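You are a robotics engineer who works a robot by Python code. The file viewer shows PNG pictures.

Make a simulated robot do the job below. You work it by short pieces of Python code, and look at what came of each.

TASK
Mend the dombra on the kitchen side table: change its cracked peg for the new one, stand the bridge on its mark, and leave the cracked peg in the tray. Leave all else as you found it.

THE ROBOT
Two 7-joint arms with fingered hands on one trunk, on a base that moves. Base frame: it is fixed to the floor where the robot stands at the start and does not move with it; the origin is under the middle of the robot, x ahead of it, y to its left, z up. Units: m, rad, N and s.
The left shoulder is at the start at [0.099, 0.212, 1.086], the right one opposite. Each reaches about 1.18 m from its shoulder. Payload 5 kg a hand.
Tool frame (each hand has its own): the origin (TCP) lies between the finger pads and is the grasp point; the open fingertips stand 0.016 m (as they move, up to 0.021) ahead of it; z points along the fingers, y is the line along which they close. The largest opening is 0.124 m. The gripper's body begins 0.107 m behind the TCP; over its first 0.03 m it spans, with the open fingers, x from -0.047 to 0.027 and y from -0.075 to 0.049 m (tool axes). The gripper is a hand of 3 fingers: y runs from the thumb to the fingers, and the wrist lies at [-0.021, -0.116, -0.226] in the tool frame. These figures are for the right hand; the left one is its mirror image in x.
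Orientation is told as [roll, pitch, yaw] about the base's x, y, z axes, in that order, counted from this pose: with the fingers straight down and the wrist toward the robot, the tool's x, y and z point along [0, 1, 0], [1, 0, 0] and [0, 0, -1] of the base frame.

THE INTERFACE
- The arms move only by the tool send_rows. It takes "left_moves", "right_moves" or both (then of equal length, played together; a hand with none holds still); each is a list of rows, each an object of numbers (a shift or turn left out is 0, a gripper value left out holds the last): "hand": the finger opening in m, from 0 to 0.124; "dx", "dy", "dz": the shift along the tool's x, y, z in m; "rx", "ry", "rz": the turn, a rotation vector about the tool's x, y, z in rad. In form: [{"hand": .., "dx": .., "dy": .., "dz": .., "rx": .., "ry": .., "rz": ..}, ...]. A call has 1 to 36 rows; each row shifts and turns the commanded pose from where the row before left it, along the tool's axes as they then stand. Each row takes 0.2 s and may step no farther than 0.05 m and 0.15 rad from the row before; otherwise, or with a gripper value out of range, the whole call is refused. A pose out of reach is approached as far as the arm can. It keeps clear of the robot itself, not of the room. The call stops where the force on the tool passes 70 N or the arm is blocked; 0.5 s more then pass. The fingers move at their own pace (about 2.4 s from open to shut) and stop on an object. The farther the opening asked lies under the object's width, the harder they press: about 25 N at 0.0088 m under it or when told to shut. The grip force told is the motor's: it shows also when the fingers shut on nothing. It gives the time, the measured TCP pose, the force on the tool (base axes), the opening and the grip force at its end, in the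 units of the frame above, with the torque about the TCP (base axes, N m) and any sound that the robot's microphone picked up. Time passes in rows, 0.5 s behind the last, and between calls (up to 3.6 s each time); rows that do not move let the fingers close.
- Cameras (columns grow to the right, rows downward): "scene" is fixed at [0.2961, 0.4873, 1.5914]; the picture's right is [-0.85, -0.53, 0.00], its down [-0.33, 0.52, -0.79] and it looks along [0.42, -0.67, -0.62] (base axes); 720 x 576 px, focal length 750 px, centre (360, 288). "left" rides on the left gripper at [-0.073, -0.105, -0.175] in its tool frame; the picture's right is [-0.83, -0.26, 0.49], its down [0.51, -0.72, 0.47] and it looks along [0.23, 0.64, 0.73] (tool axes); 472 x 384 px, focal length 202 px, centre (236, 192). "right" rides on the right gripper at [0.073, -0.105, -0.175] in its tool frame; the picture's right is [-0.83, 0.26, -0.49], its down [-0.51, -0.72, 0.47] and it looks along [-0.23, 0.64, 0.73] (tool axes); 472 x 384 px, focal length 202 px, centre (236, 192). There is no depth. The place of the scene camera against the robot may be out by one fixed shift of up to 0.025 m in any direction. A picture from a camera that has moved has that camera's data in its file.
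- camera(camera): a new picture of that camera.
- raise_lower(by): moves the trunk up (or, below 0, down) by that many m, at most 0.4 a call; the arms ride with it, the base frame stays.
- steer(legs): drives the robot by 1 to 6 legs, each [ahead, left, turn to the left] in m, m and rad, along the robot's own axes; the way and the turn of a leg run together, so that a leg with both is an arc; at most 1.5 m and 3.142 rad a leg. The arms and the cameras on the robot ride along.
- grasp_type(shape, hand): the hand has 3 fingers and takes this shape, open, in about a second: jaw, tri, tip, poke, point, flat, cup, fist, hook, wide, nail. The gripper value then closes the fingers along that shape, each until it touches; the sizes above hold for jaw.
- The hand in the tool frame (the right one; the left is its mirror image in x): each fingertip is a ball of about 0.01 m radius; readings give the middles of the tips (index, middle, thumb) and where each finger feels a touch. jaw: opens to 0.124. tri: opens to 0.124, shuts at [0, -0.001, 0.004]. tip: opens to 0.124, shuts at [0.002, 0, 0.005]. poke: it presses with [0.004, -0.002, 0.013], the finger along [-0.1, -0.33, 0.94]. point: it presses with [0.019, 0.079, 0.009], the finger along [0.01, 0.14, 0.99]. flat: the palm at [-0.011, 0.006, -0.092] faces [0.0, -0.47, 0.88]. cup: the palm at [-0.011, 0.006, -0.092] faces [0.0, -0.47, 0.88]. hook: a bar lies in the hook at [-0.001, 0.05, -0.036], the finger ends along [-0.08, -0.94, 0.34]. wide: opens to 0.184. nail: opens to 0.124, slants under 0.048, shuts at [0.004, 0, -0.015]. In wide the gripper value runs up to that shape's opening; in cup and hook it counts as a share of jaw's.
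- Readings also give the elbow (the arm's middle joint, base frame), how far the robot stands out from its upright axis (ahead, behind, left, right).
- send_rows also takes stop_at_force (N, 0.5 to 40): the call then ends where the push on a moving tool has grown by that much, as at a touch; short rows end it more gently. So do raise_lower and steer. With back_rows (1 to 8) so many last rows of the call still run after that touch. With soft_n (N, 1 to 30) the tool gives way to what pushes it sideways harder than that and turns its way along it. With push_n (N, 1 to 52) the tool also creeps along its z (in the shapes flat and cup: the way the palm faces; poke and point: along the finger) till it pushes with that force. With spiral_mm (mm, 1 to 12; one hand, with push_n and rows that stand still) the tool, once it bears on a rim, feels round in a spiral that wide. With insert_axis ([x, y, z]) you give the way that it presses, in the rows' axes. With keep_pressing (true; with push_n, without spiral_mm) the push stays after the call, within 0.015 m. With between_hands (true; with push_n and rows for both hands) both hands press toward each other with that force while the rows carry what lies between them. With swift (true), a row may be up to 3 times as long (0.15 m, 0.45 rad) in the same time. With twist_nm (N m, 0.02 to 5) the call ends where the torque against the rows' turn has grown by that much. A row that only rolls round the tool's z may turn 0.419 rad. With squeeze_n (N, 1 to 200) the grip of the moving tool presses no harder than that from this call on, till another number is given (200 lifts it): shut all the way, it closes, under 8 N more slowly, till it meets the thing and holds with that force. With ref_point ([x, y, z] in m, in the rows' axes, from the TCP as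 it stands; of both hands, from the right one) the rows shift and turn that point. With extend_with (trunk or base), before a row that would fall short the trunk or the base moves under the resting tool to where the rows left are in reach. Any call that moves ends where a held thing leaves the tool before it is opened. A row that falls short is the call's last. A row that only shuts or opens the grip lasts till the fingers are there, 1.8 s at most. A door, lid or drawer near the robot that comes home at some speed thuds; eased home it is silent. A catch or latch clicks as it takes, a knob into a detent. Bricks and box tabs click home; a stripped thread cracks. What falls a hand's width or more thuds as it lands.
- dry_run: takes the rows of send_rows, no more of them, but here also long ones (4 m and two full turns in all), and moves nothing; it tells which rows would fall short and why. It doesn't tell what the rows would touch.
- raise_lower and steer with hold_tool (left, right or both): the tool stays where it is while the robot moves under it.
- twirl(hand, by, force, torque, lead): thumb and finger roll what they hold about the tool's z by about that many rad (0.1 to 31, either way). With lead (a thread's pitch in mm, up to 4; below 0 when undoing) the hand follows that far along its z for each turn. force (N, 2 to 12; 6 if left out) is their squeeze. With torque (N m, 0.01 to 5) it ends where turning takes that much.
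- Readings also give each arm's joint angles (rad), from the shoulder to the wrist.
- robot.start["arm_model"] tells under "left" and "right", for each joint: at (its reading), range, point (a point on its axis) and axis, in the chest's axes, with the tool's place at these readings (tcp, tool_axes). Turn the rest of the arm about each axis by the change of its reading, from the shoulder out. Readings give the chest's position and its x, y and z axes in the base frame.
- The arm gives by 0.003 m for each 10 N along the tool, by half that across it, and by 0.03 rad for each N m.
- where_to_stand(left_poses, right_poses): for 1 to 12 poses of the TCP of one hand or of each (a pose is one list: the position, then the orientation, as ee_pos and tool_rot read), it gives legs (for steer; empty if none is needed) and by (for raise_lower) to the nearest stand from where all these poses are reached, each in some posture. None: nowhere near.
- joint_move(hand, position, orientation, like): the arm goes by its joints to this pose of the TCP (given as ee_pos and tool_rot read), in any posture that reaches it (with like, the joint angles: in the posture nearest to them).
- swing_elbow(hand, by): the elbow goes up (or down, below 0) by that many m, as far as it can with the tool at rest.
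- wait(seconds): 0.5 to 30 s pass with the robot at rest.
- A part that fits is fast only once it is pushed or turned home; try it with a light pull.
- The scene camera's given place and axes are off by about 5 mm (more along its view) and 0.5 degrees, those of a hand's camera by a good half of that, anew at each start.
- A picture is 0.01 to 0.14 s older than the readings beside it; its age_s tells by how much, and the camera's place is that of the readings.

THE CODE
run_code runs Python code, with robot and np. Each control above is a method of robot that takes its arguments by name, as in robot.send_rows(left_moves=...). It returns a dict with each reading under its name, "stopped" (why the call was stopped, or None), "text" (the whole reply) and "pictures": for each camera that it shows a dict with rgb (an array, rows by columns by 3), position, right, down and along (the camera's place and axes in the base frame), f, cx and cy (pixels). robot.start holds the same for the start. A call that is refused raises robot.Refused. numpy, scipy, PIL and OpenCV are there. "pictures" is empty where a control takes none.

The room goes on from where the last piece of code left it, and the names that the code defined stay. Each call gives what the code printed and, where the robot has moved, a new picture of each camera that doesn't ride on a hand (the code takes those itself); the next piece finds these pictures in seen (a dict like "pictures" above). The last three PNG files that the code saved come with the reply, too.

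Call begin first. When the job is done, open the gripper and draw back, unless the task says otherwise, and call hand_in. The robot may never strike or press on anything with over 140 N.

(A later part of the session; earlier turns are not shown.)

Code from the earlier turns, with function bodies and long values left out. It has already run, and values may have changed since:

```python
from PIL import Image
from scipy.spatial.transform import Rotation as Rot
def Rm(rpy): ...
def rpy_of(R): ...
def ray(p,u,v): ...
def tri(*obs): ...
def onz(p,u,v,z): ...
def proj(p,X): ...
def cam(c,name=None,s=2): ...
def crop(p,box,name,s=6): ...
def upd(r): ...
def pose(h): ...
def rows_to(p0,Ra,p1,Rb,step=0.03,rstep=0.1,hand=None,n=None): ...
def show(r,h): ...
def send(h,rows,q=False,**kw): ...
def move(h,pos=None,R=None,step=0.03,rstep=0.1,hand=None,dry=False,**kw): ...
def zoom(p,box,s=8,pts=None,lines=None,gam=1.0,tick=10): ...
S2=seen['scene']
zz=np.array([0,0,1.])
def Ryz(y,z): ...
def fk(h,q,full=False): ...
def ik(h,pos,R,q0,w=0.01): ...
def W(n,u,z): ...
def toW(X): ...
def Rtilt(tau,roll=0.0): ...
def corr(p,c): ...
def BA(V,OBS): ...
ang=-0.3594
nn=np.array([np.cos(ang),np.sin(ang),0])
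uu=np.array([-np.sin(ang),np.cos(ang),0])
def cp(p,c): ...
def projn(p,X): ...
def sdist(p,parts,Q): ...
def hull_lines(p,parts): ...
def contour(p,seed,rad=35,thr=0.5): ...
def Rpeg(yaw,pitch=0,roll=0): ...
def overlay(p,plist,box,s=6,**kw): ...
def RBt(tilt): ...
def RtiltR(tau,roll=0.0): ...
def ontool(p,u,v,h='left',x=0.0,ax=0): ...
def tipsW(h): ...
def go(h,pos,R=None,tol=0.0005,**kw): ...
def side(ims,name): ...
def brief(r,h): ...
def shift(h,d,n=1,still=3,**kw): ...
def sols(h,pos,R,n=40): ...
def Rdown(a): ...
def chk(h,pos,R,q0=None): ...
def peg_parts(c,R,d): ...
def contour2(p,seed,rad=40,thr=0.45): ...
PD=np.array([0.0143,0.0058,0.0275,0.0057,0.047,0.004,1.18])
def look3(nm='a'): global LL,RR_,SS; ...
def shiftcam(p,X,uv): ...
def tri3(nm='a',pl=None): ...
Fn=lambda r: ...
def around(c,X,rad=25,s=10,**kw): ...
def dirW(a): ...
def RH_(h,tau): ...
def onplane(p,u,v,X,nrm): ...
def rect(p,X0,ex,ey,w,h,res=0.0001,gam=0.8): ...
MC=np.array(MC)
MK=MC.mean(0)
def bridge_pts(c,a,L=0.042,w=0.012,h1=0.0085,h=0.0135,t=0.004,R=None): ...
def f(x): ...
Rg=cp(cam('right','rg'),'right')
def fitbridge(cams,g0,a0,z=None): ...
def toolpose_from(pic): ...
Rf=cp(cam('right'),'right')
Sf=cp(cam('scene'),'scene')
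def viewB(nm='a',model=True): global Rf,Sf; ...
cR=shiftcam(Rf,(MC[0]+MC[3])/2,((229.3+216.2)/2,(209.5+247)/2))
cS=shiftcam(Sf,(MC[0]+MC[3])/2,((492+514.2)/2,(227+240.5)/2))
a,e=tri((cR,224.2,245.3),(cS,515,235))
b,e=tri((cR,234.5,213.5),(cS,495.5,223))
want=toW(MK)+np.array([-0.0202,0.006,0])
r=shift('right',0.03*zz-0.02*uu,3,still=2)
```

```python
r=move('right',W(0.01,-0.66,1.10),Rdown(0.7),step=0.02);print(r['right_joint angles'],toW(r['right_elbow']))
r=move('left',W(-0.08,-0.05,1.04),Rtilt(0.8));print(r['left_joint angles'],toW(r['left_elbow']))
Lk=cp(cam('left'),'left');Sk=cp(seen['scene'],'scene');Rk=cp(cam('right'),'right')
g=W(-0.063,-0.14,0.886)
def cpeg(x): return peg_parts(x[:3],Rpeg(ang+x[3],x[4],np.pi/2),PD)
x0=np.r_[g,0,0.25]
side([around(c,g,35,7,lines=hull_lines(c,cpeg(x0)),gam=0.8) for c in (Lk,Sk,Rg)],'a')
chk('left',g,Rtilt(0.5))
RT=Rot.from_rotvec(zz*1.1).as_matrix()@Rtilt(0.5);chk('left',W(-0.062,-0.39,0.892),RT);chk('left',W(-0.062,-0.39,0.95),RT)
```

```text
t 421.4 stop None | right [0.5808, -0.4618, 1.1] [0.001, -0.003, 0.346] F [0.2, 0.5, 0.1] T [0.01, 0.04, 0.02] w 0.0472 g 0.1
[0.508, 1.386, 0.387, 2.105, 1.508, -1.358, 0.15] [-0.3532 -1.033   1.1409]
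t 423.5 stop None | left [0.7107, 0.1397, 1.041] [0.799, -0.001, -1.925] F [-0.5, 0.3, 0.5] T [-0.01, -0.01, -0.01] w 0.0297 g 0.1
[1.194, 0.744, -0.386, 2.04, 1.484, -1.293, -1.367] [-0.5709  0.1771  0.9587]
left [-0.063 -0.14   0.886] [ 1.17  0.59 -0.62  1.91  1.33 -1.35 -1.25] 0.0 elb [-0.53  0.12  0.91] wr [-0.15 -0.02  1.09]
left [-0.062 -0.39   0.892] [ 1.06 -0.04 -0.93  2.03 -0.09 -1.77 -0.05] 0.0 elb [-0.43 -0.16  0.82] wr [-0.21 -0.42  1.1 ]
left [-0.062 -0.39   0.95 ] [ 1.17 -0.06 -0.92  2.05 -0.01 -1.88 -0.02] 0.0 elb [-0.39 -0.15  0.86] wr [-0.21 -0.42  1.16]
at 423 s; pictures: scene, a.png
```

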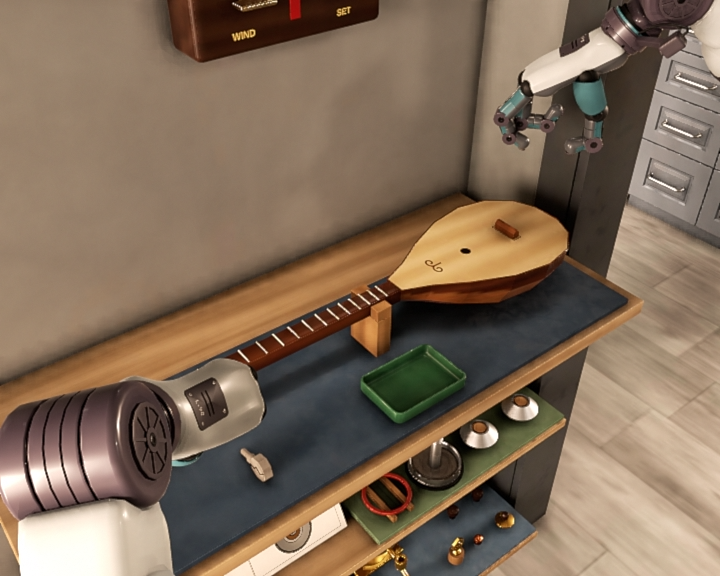

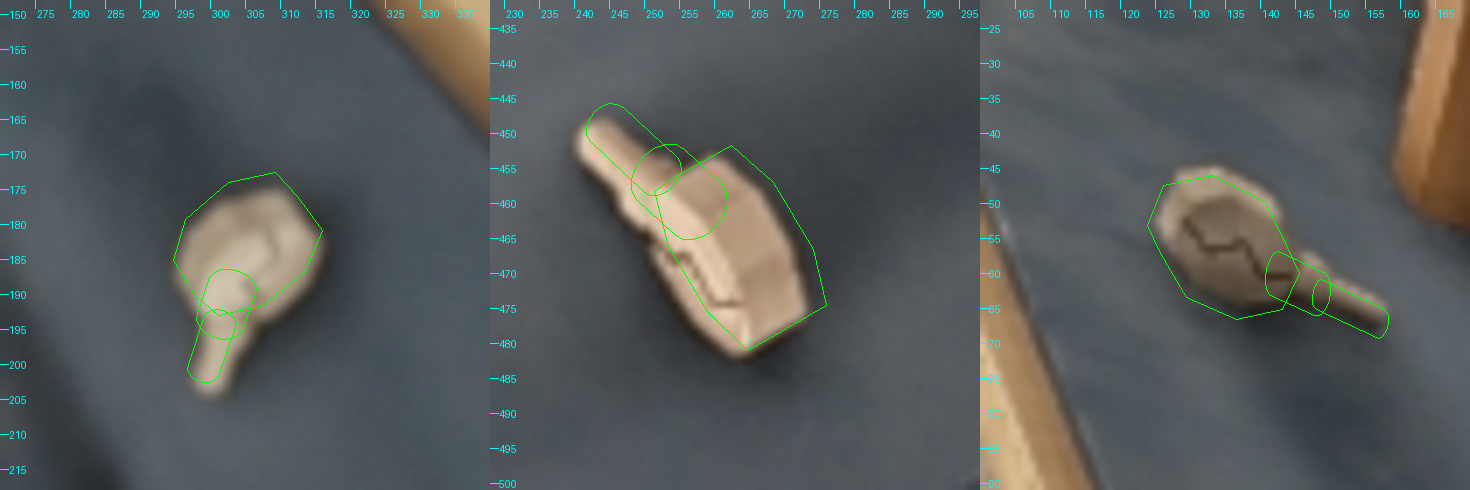

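```python
r=upd(robot.swing_elbow(hand='left',by=0.12));print(r['left_joint angles'],toW(r['left_elbow']),toW(r['left_ee_pos']))
g=W(-0.0635,-0.137,0.8885);RK=Rtilt(0.6);tg=g-RK@np.array([-0.001,-0.0005,0.0045])
r=move('left',tg-0.09*RK[:,2],RK,step=0.02)
r=move('left',tg-0.035*RK[:,2],RK,step=0.01,stop_at_force=4);print(r['left_joint angles'],toW(r['left_elbow']))
Lk=cp(cam('left'),'left');Rk=cp(cam('right'),'right');x0=np.r_[W(-0.063,-0.137,0.886),0,0.25]
side([around(c,g,45,7,lines=hull_lines(c,cpeg(x0)),gam=0.8,pts=tipsW('left')) for c in (Lk,Rk)],'a')
```

```text
[1.489, 1.011, -0.84, 2.04, 1.674, -0.949, -1.365] [-0.6096  0.2474  1.0793] [-0.0799 -0.0513  1.0411]
t 426.5 stop None | left [0.6468, 0.0703, 0.9661] [0.598, 0.0, -1.938] F [0.1, 0.0, 0.9] T [-0.02, -0.02, 0.03] w 0.0297 g 0.0
t 429.1 stop None | left [0.677, 0.0622, 0.9224] [0.599, -0.004, -1.93] F [-0.6, 0.5, 0.2] T [-0.01, 0.0, 0.0] w 0.0297 g 0.1
[1.428, 0.871, -0.995, 2.028, 1.492, -0.972, -1.185] [-0.5615  0.2139  1.0357]
at 429 s; pictures: scene, a.png
```

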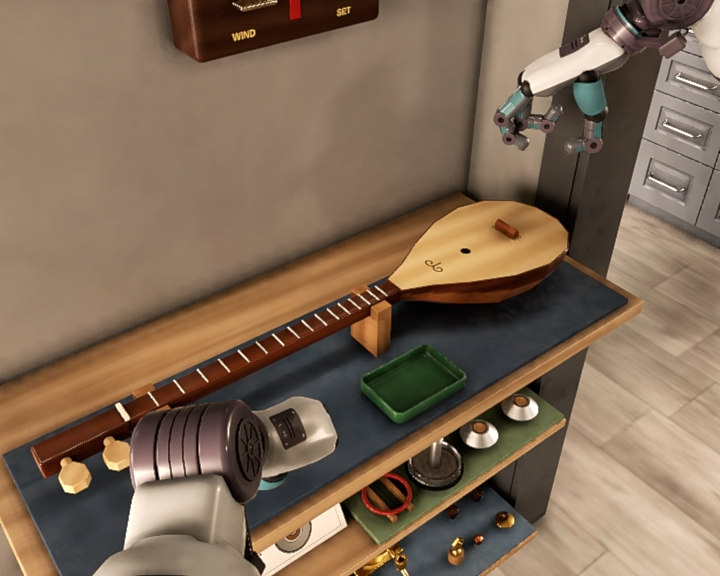

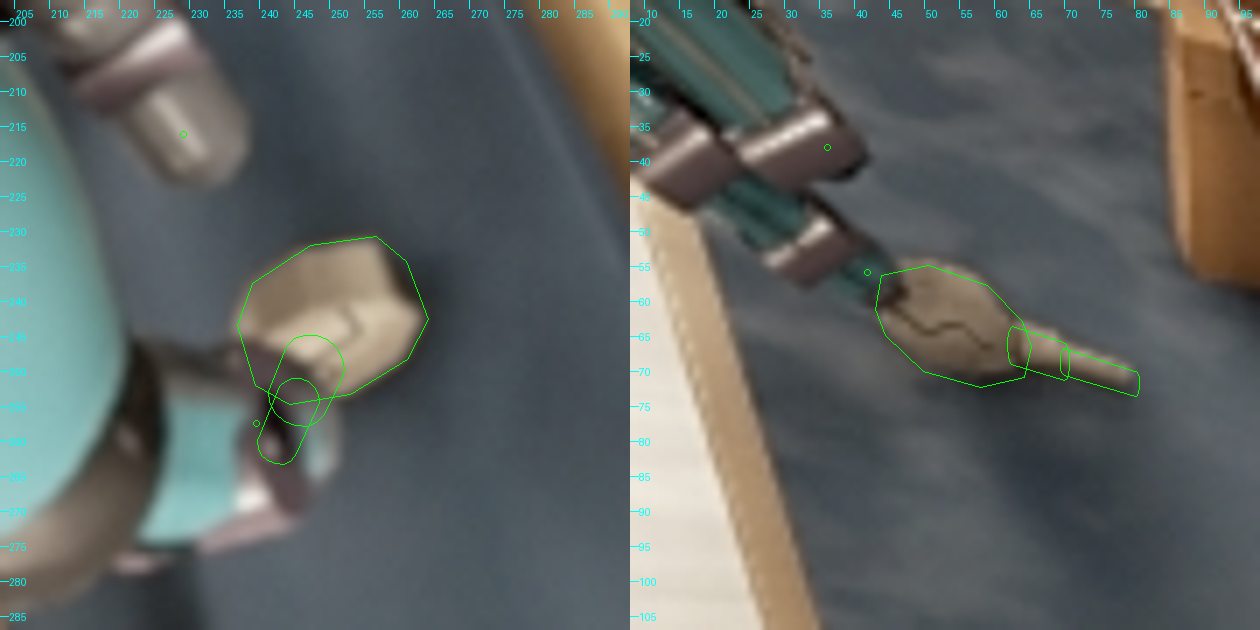

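```python
r=move('left',tg,RK,step=0.006,stop_at_force=3,q=True);brief(r,'left')
r=send('left',[{'hand':0.0},{},{},{}],q=True,squeeze_n=7);brief(r,'left');GK=pose('left')
r=shift('left',0.05*zz,6,still=2)
RT=Rot.from_rotvec(zz*1.1).as_matrix()@RK
hc_t=np.array([-0.001,-0.0005,0.0045]);PT_=W(-0.064,-0.39,0.94)-RT@hc_t
move('left',PT_,RT,step=0.015,rstep=0.06,dry=True)
Lk=cp(cam('left'),'left');zoom(Lk,(190,190,300,300),6).save('a.png')
```

```text
t 431.1 None W [-0.0665 -0.1365  0.8906] Fnuz [-0.1  0.4  0.5] Tnuz [-0.03  0.02 -0.02] w 0.0297 g 0.0 None []
t 433.4 None W [-0.0666 -0.1364  0.8907] Fnuz [ 0.   0.  -0.1] Tnuz [ 0.01 -0.02  0.  ] w 0.0084 g 6.7 [[-0.0019, 0.0048, 0.0057], None, [-0.0006, -0.0073, 0.0026]] []
t 435.1 None W [-0.0668 -0.138   0.942 ] Fnuz [-0.2 -0.1 -0.1] Tnuz [-0.01 -0.03  0.  ] w 0.0084 g 6.9 [[-0.0024, 0.0047, 0.0048], None, [-0.0011, -0.0067, 0.0026]] []
every row is in reach
left fingertips at the last pose, as now bent (base frame): [[0.616, -0.192, 0.937], [0.582, -0.201, 1.008], [0.598, -0.171, 0.941]]
at 435 s; pictures: scene, a.png
```

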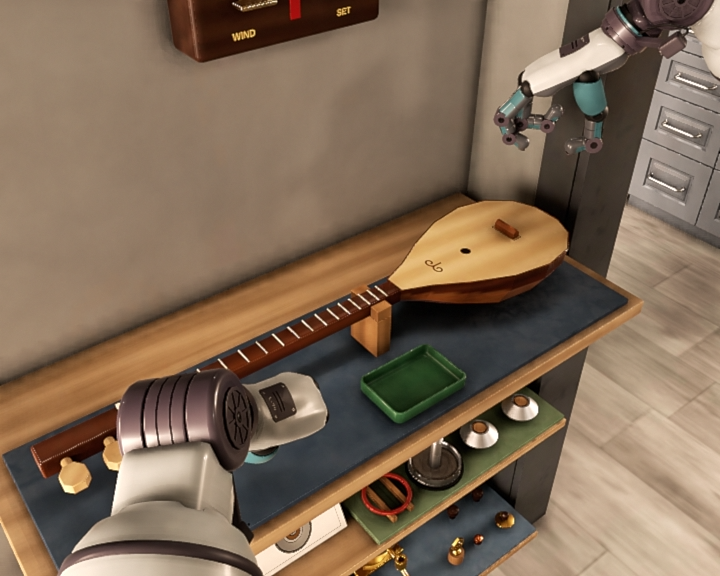

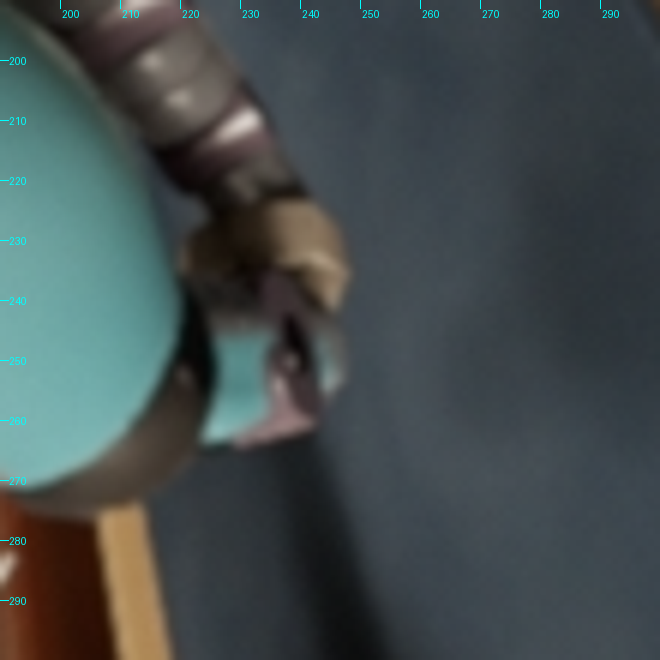

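```python
r=move('left',PT_,RT,step=0.015,rstep=0.06,q=True);brief(r,'left');print(r['left_joint angles'],toW(r['left_elbow']))
r=shift('left',-0.03*zz,5,still=2,stop_at_force=3)
Lk=cp(cam('left','lk'),'left');Rk=cp(cam('right','rk'),'right')
```

```text
t 439.3 None W [-0.0616 -0.3911  0.9434] Fnuz [-0.2 -0.9  0.8] Tnuz [0.   0.   0.01] w 0.0097 g 6.7 [[-0.0018, 0.0056, 0.0048], None, [-0.0012, -0.007, 0.0027]] []
[1.456, 0.099, -1.225, 2.044, 0.187, -1.857, 0.328] [-0.332  -0.0544  0.9554]
t 441.1 None W [-0.0639 -0.3903  0.9148] Fnuz [-0.2 -0.2  0.2] Tnuz [ 0.02 -0.    0.05] w 0.0097 g 7.0 [[-0.0021, 0.0054, 0.0049], None, [-0.0012, -0.0072, 0.0034]] []
at 441 s; pictures: scene, lk.png, rk.png
```

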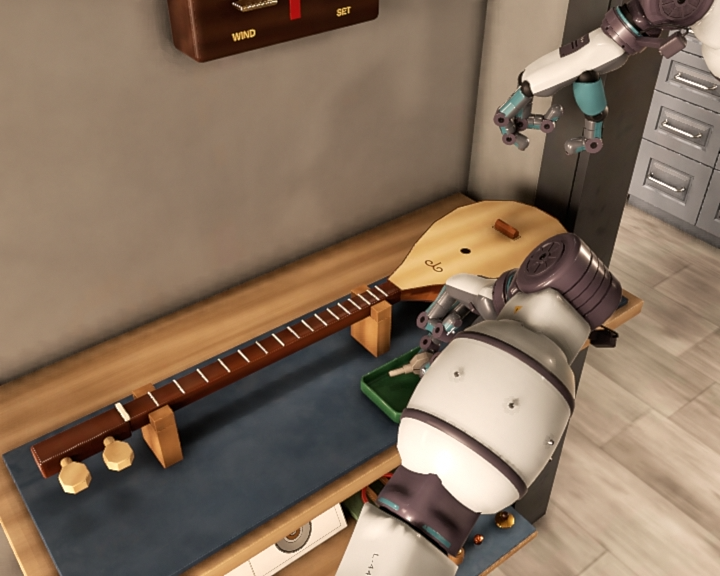

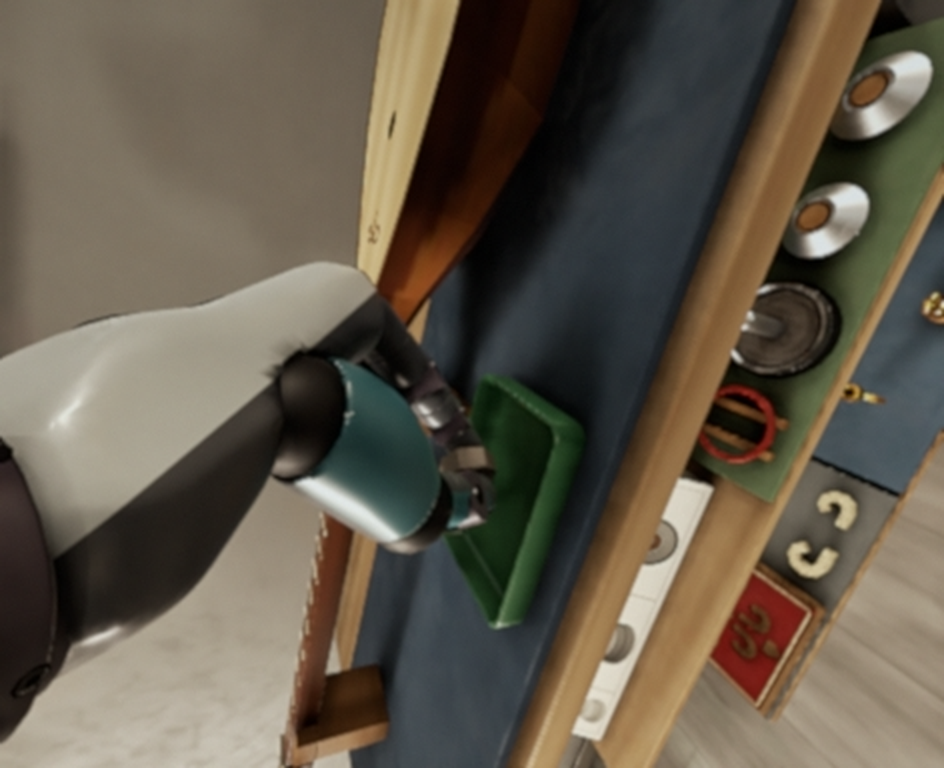

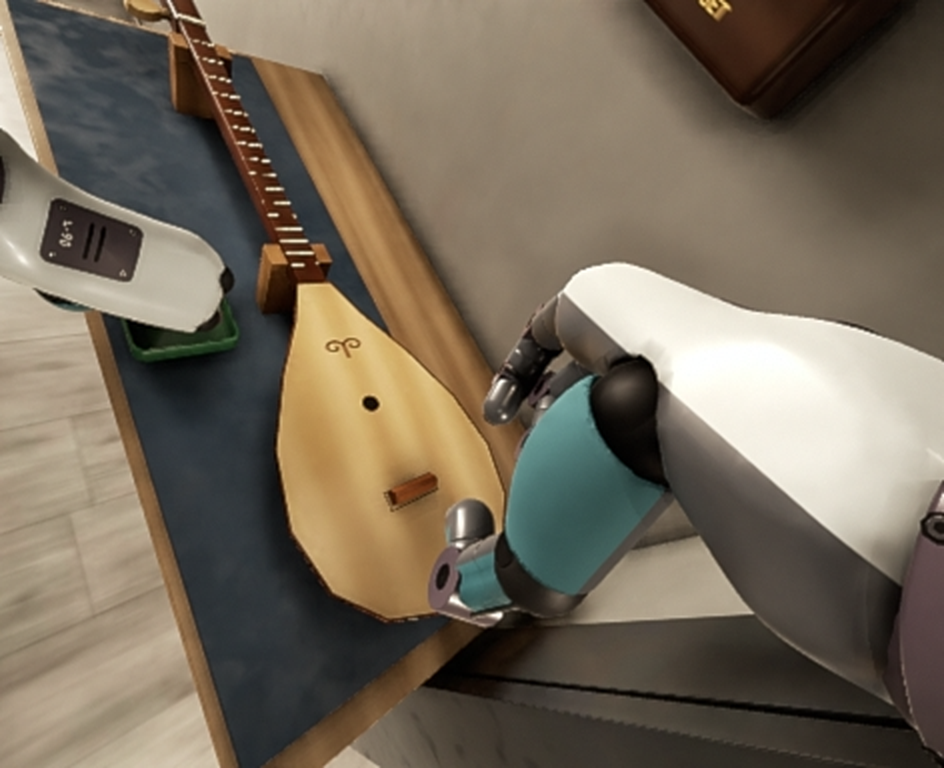

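```python
r=shift('left',-0.015*zz+0.002*nn+0.003*uu,5,still=2,stop_at_force=3)
for i in range(8):
    if r['stopped']: break
    r=shift('left',-0.0015*zz,1,still=4,stop_at_force=3)
    if r['left_mean force'][2]>1.3 if 'left_mean force' in r else True: break
r=send('left',[{'hand':0.02},{},{},{}],q=True);brief(r,'left')
r=shift('left',0.04*zz,6,still=0,stop_at_force=4)
r=shift('left',0.06*zz,3,still=1)
Lk=cp(cam('left'),'left')
r=move('left',W(-0.10,-0.10,1.06),Rdown(-0.3),step=0.02);print(r['left_joint angles'],toW(r['left_elbow']))
r=move('left',W(-0.20,0.18,1.10),Rdown(-0.1),step=0.03);print(r['left_joint angles'],toW(r['left_elbow']))
Sk=cp(cam('scene'),'scene');Rk=cp(cam('right'),'right')
side([around(c,W(-0.062,-0.375,0.88),60,6,gam=0.7) for c in (Sk,Rk)],'a')
```

```text
t 442.7 None W [-0.0612 -0.3877  0.8977] Fnuz [ 0.1 -0.5 -0.2] Tnuz [ 0.01 -0.02  0.  ] w 0.0097 g 7.2 [[-0.0027, 0.0045, 0.0049], None, [-0.0008, -0.0069, 0.0034]] []
t 443.9 None W [-0.0621 -0.388   0.8973] Fnuz [-0.1  0.1 -0.2] Tnuz [ 0.04 -0.01  0.  ] w 0.0097 g 7.2 [[-0.0016, 0.0048, 0.005], None, [-0.0004, -0.0064, 0.0027]] []
t 445.1 None W [-0.0618 -0.3873  0.8959] Fnuz [ 0.1  0.2 -0.1] Tnuz [0.02 0.02 0.  ] w 0.0097 g 6.8 [[-0.0025, 0.0053, 0.0047], None, [-0.0007, -0.0075, 0.0025]] []
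t 446.2 stopped in row 3 (left hand): the force on the tool changed by as much as was asked; the commanded pose now lies on the row's line, as far along as the tool got W [-0.0621 -0.3877  0.8954] Fnuz [-0.3  0.   2.5] Tnuz [-0.02 -0.02 -0.03] w 0.01 g 6.4 [[-0.0016, 0.0054, 0.0051], None, [-0.0002, -0.0066, 0.0033]] []
t 448.3 None W [-0.0624 -0.3876  0.8954] Fnuz [-0.1 -0.   0.3] Tnuz [ 0.03  0.01 -0.03] w 0.0209 g 0.0 None []
t 450.3 None W [-0.0622 -0.389   0.9344] Fnuz [-0.2  0.5  0.3] Tnuz [ 0.01 -0.02 -0.01] w 0.0209 g 0.0 None []
t 451.4 None W [-0.0632 -0.3891  0.9948] Fnuz [ 0.5 -0.4  0.3] Tnuz [-0.    0.01  0.03] w 0.0209 g 0.0 None []
t 455.0 stop None | left [0.6772, 0.1023, 1.0592] [0.001, 0.0, -0.66] F [0.3, 0.2, 0.3] T [0.01, 0.02, 0.01] w 0.0209 g 0.1
[1.447, 0.665, -0.623, 2.086, 1.079, -1.635, 0.346] [-0.486   0.1708  1.0152]
t 457.6 stop None | left [0.68, 0.399, 1.1005] [-0.007, -0.002, -0.456] F [-0.1, 0.2, 0.3] T [0.01, -0.01, 0.0] w 0.0209 g 0.1
[1.243, 1.1, -0.269, 1.937, 1.349, -1.529, 0.084] [-0.6817  0.2507  1.0769]
at 458 s; pictures: scene, a.png
```

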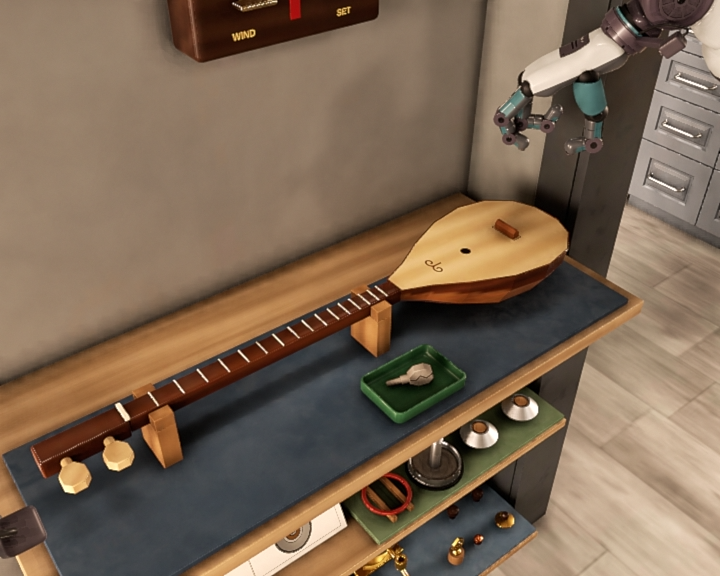

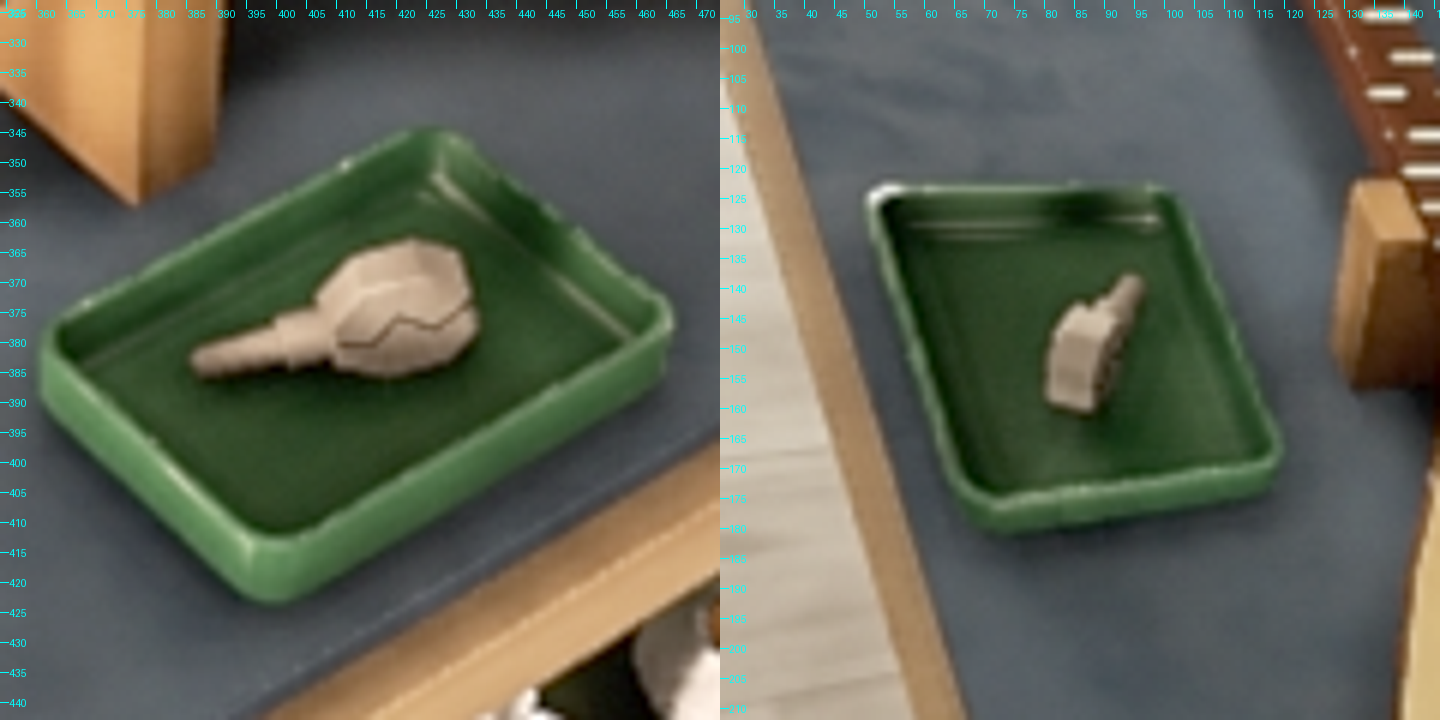

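```python
yT=RT[:,1];P0=W(-0.0622,-0.3877,0.910)-0.022*yT
r=move('left',W(-0.10,-0.10,1.04),Rdown(-0.3),step=0.03,hand=0.06,q=True)
r=move('left',P0+0.08*zz,RT,step=0.02,rstep=0.08,q=True);brief(r,'left');print(r['left_fingertips'],r['left_joint angles'],toW(r['left_elbow']))
r=move('left',P0+0.025*zz,RT,step=0.01,stop_at_force=3,q=True);brief(r,'left')
r=move('left',P0,RT,step=0.005,stop_at_force=3,q=True);brief(r,'left')
Lk=cp(cam('left'),'left');zoom(Lk,(190,160,320,330),5,gam=0.7).save('a.png')
```

```text
t 464.0 None W [-0.081  -0.3776  0.9873] Fnuz [-0.4 -0.1 -0.1] Tnuz [-0.01  0.03  0.02] w 0.0586 g 0.1 None []
[[-0.0003, 0.0386, 0.0047], [0.0127, -0.0038, -0.0576], [0.0003, -0.0412, 0.0031]] [1.7, 0.169, -1.344, 2.115, 0.433, -1.866, 0.539] [-0.3007 -0.0064  1.0541]
t 466.5 None W [-0.0816 -0.378   0.937 ] Fnuz [-0.2 -0.7  0.2] Tnuz [-0.   -0.02 -0.01] w 0.0586 g 0.0 None []
t 468.1 None W [-0.0833 -0.3773  0.9096] Fnuz [ 1.1  0.2 -0.8] Tnuz [-0.03  0.01  0.01] w 0.0586 g 0.0 None []
at 468 s; pictures: scene, a.png
```

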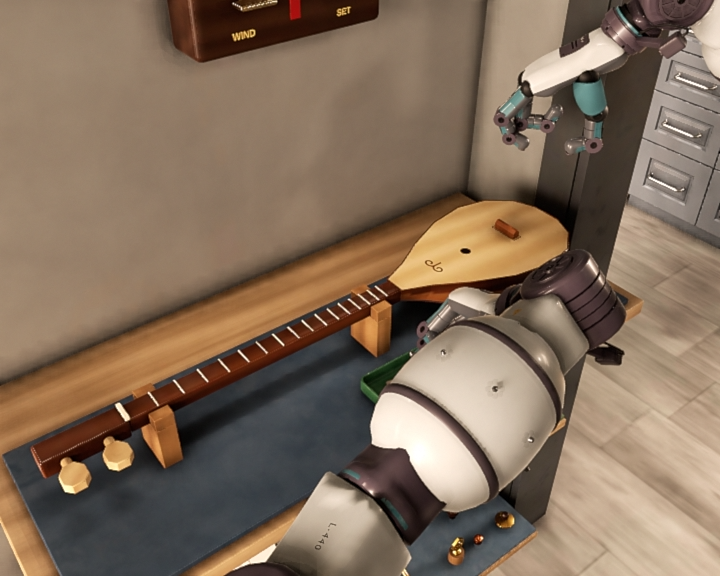

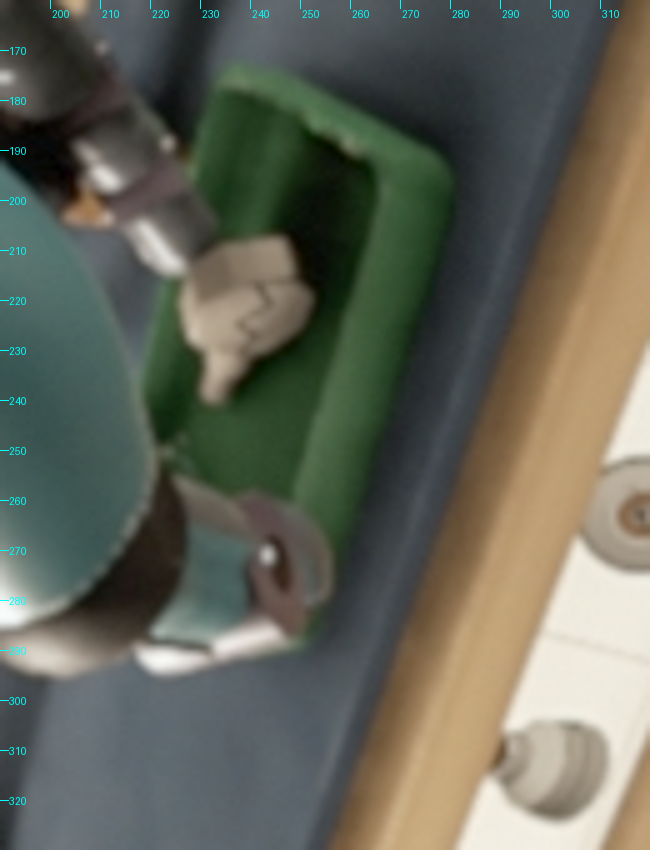

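```python
r=shift('left',-0.017*yT,12,still=3,stop_at_force=3)
Lk=cp(cam('left'),'left')
r=shift('left',0.09*zz,6,still=0)
r=move('left',W(-0.12,-0.10,1.06),Rdown(-0.3),step=0.03,q=True)
r=move('left',W(-0.20,0.18,1.10),Rdown(-0.1),step=0.03,q=True)
Sk=cp(cam('scene'),'scene');Rk=cp(cam('right'),'right')
side([zoom(Lk,(190,160,320,330),4,gam=0.7)]+[around(c,W(-0.062,-0.375,0.88),60,5,gam=0.7) for c in (Sk,Rk)],'a')
```

```text
t 471.3 None W [-0.097  -0.3699  0.9092] Fnuz [-0.2  0.2 -0. ] Tnuz [-0.03  0.02  0.03] w 0.0586 g 0.0 None []
t 472.9 None W [-0.0983 -0.3701  0.999 ] Fnuz [-0.2  0.3  0.6] Tnuz [0.02 0.01 0.  ] w 0.0586 g 0.0 None []
at 478 s; pictures: scene, a.png
```

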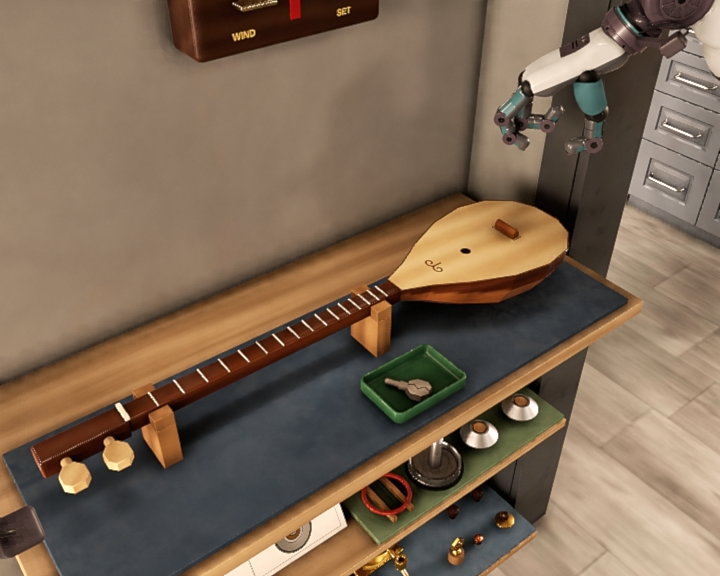

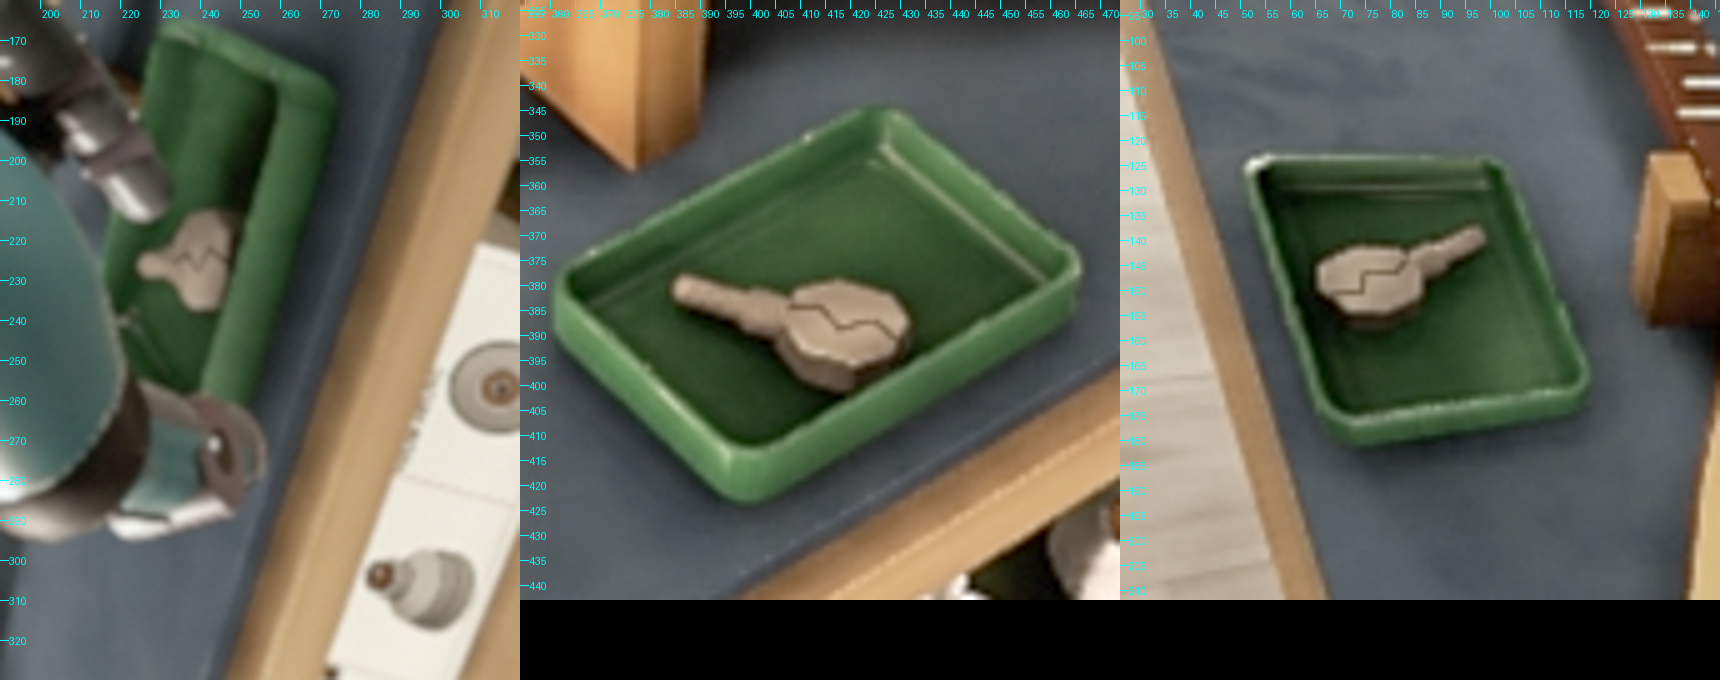

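```python
r=move('right',W(-0.04,-0.70,1.17),Rdown(0.5),step=0.02);print(r['right_joint angles'])
r=upd(robot.grasp_type(shape='jaw',hand='right'));r=upd(robot.grasp_type(shape='jaw',hand='left'))
r=upd(robot.wait(seconds=3));print(r['left_width'],r['right_width'],r.get('heard'))
Sk=cp(cam('scene'),'scene');Rk=cp(cam('right'),'right')
side([zoom(Sk,(20,385,180,505),5),around(Sk,MK,30,10),around(Rk,MK,30,10)],'a')
side([Image.fromarray(S2['rgb']),Image.fromarray(Sk['rgb'])],'b')
```

```text
t 479.5 stop None | right [0.52, -0.4806, 1.1682] [0.002, -0.005, 0.141] F [-0.5, 0.5, -0.7] T [0.04, 0.02, -0.02] w 0.0472 g 0.0
[0.492, 1.297, 0.644, 2.194, 1.457, -1.639, 0.342]
0.1163 0.119 None
at 485 s; pictures: scene, a.png, b.png
```

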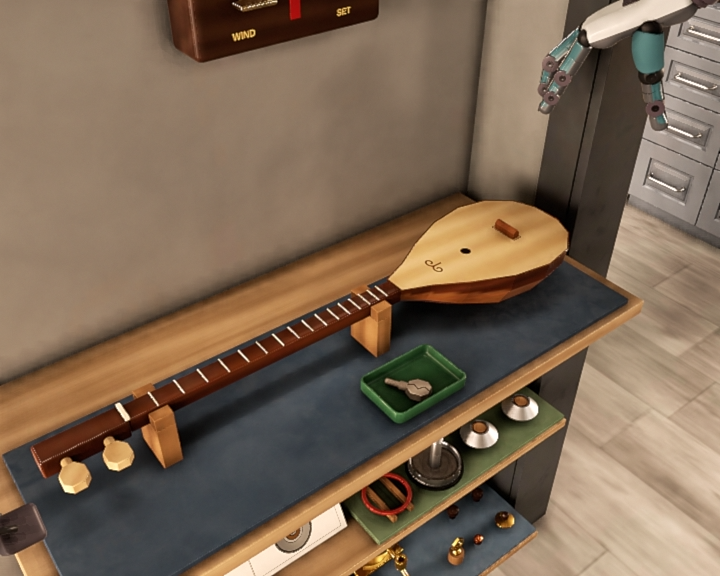

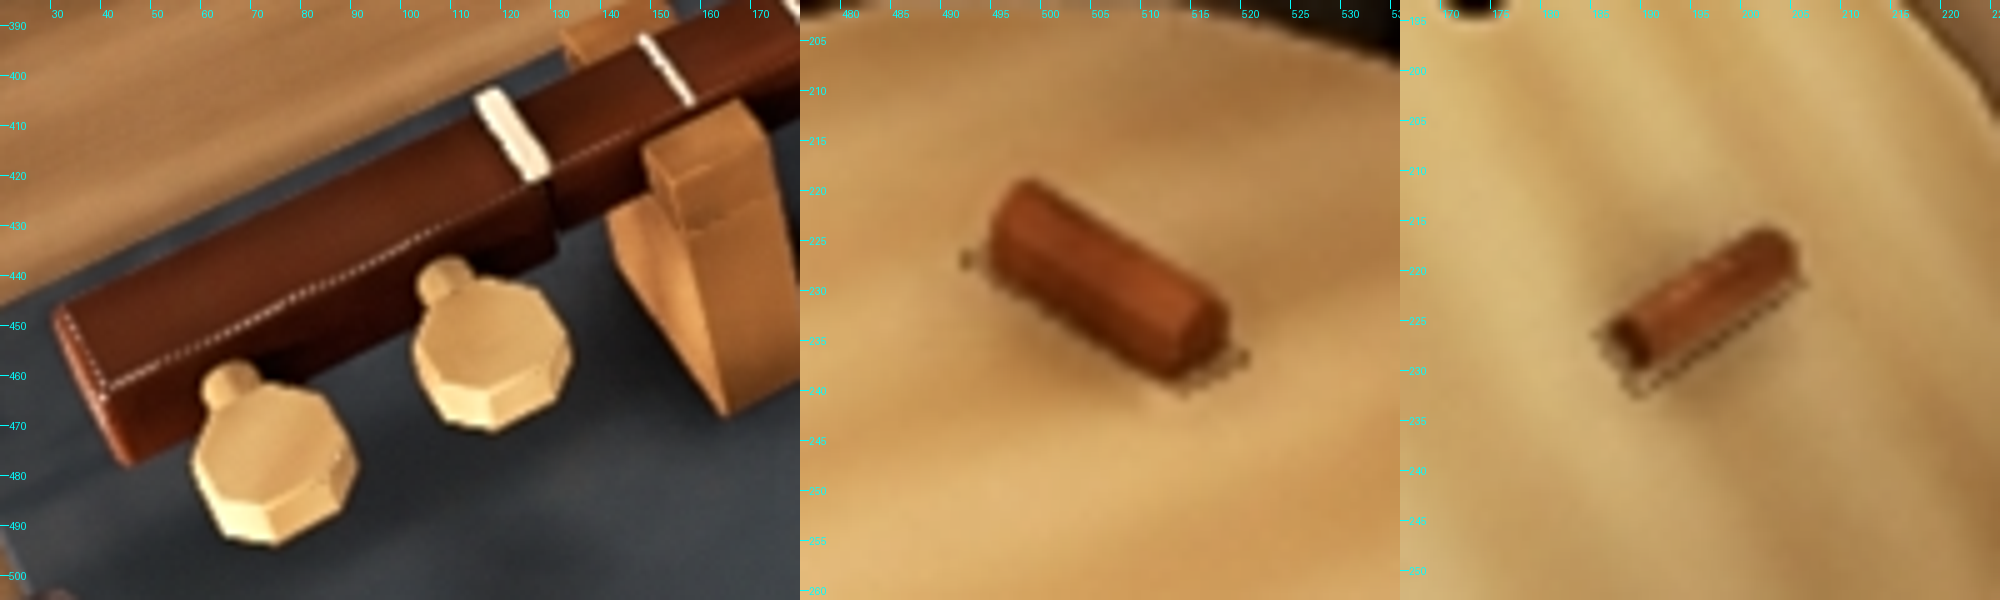

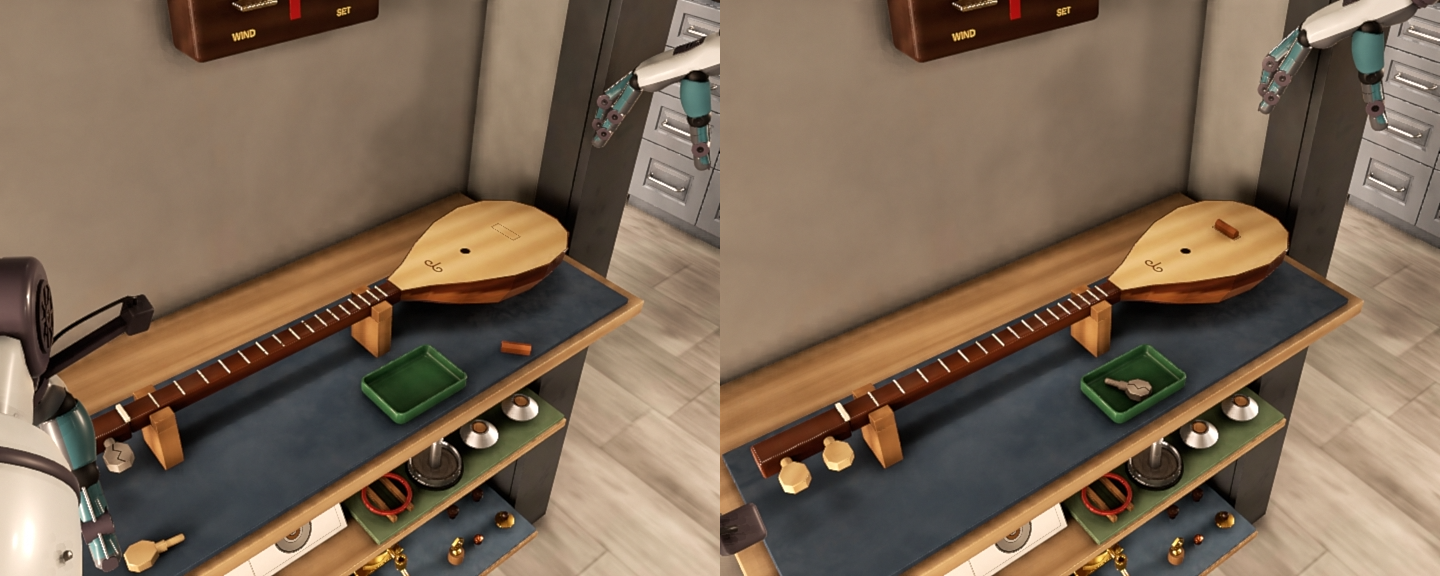

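Request:
hand_in()

```text
Handed in.
```

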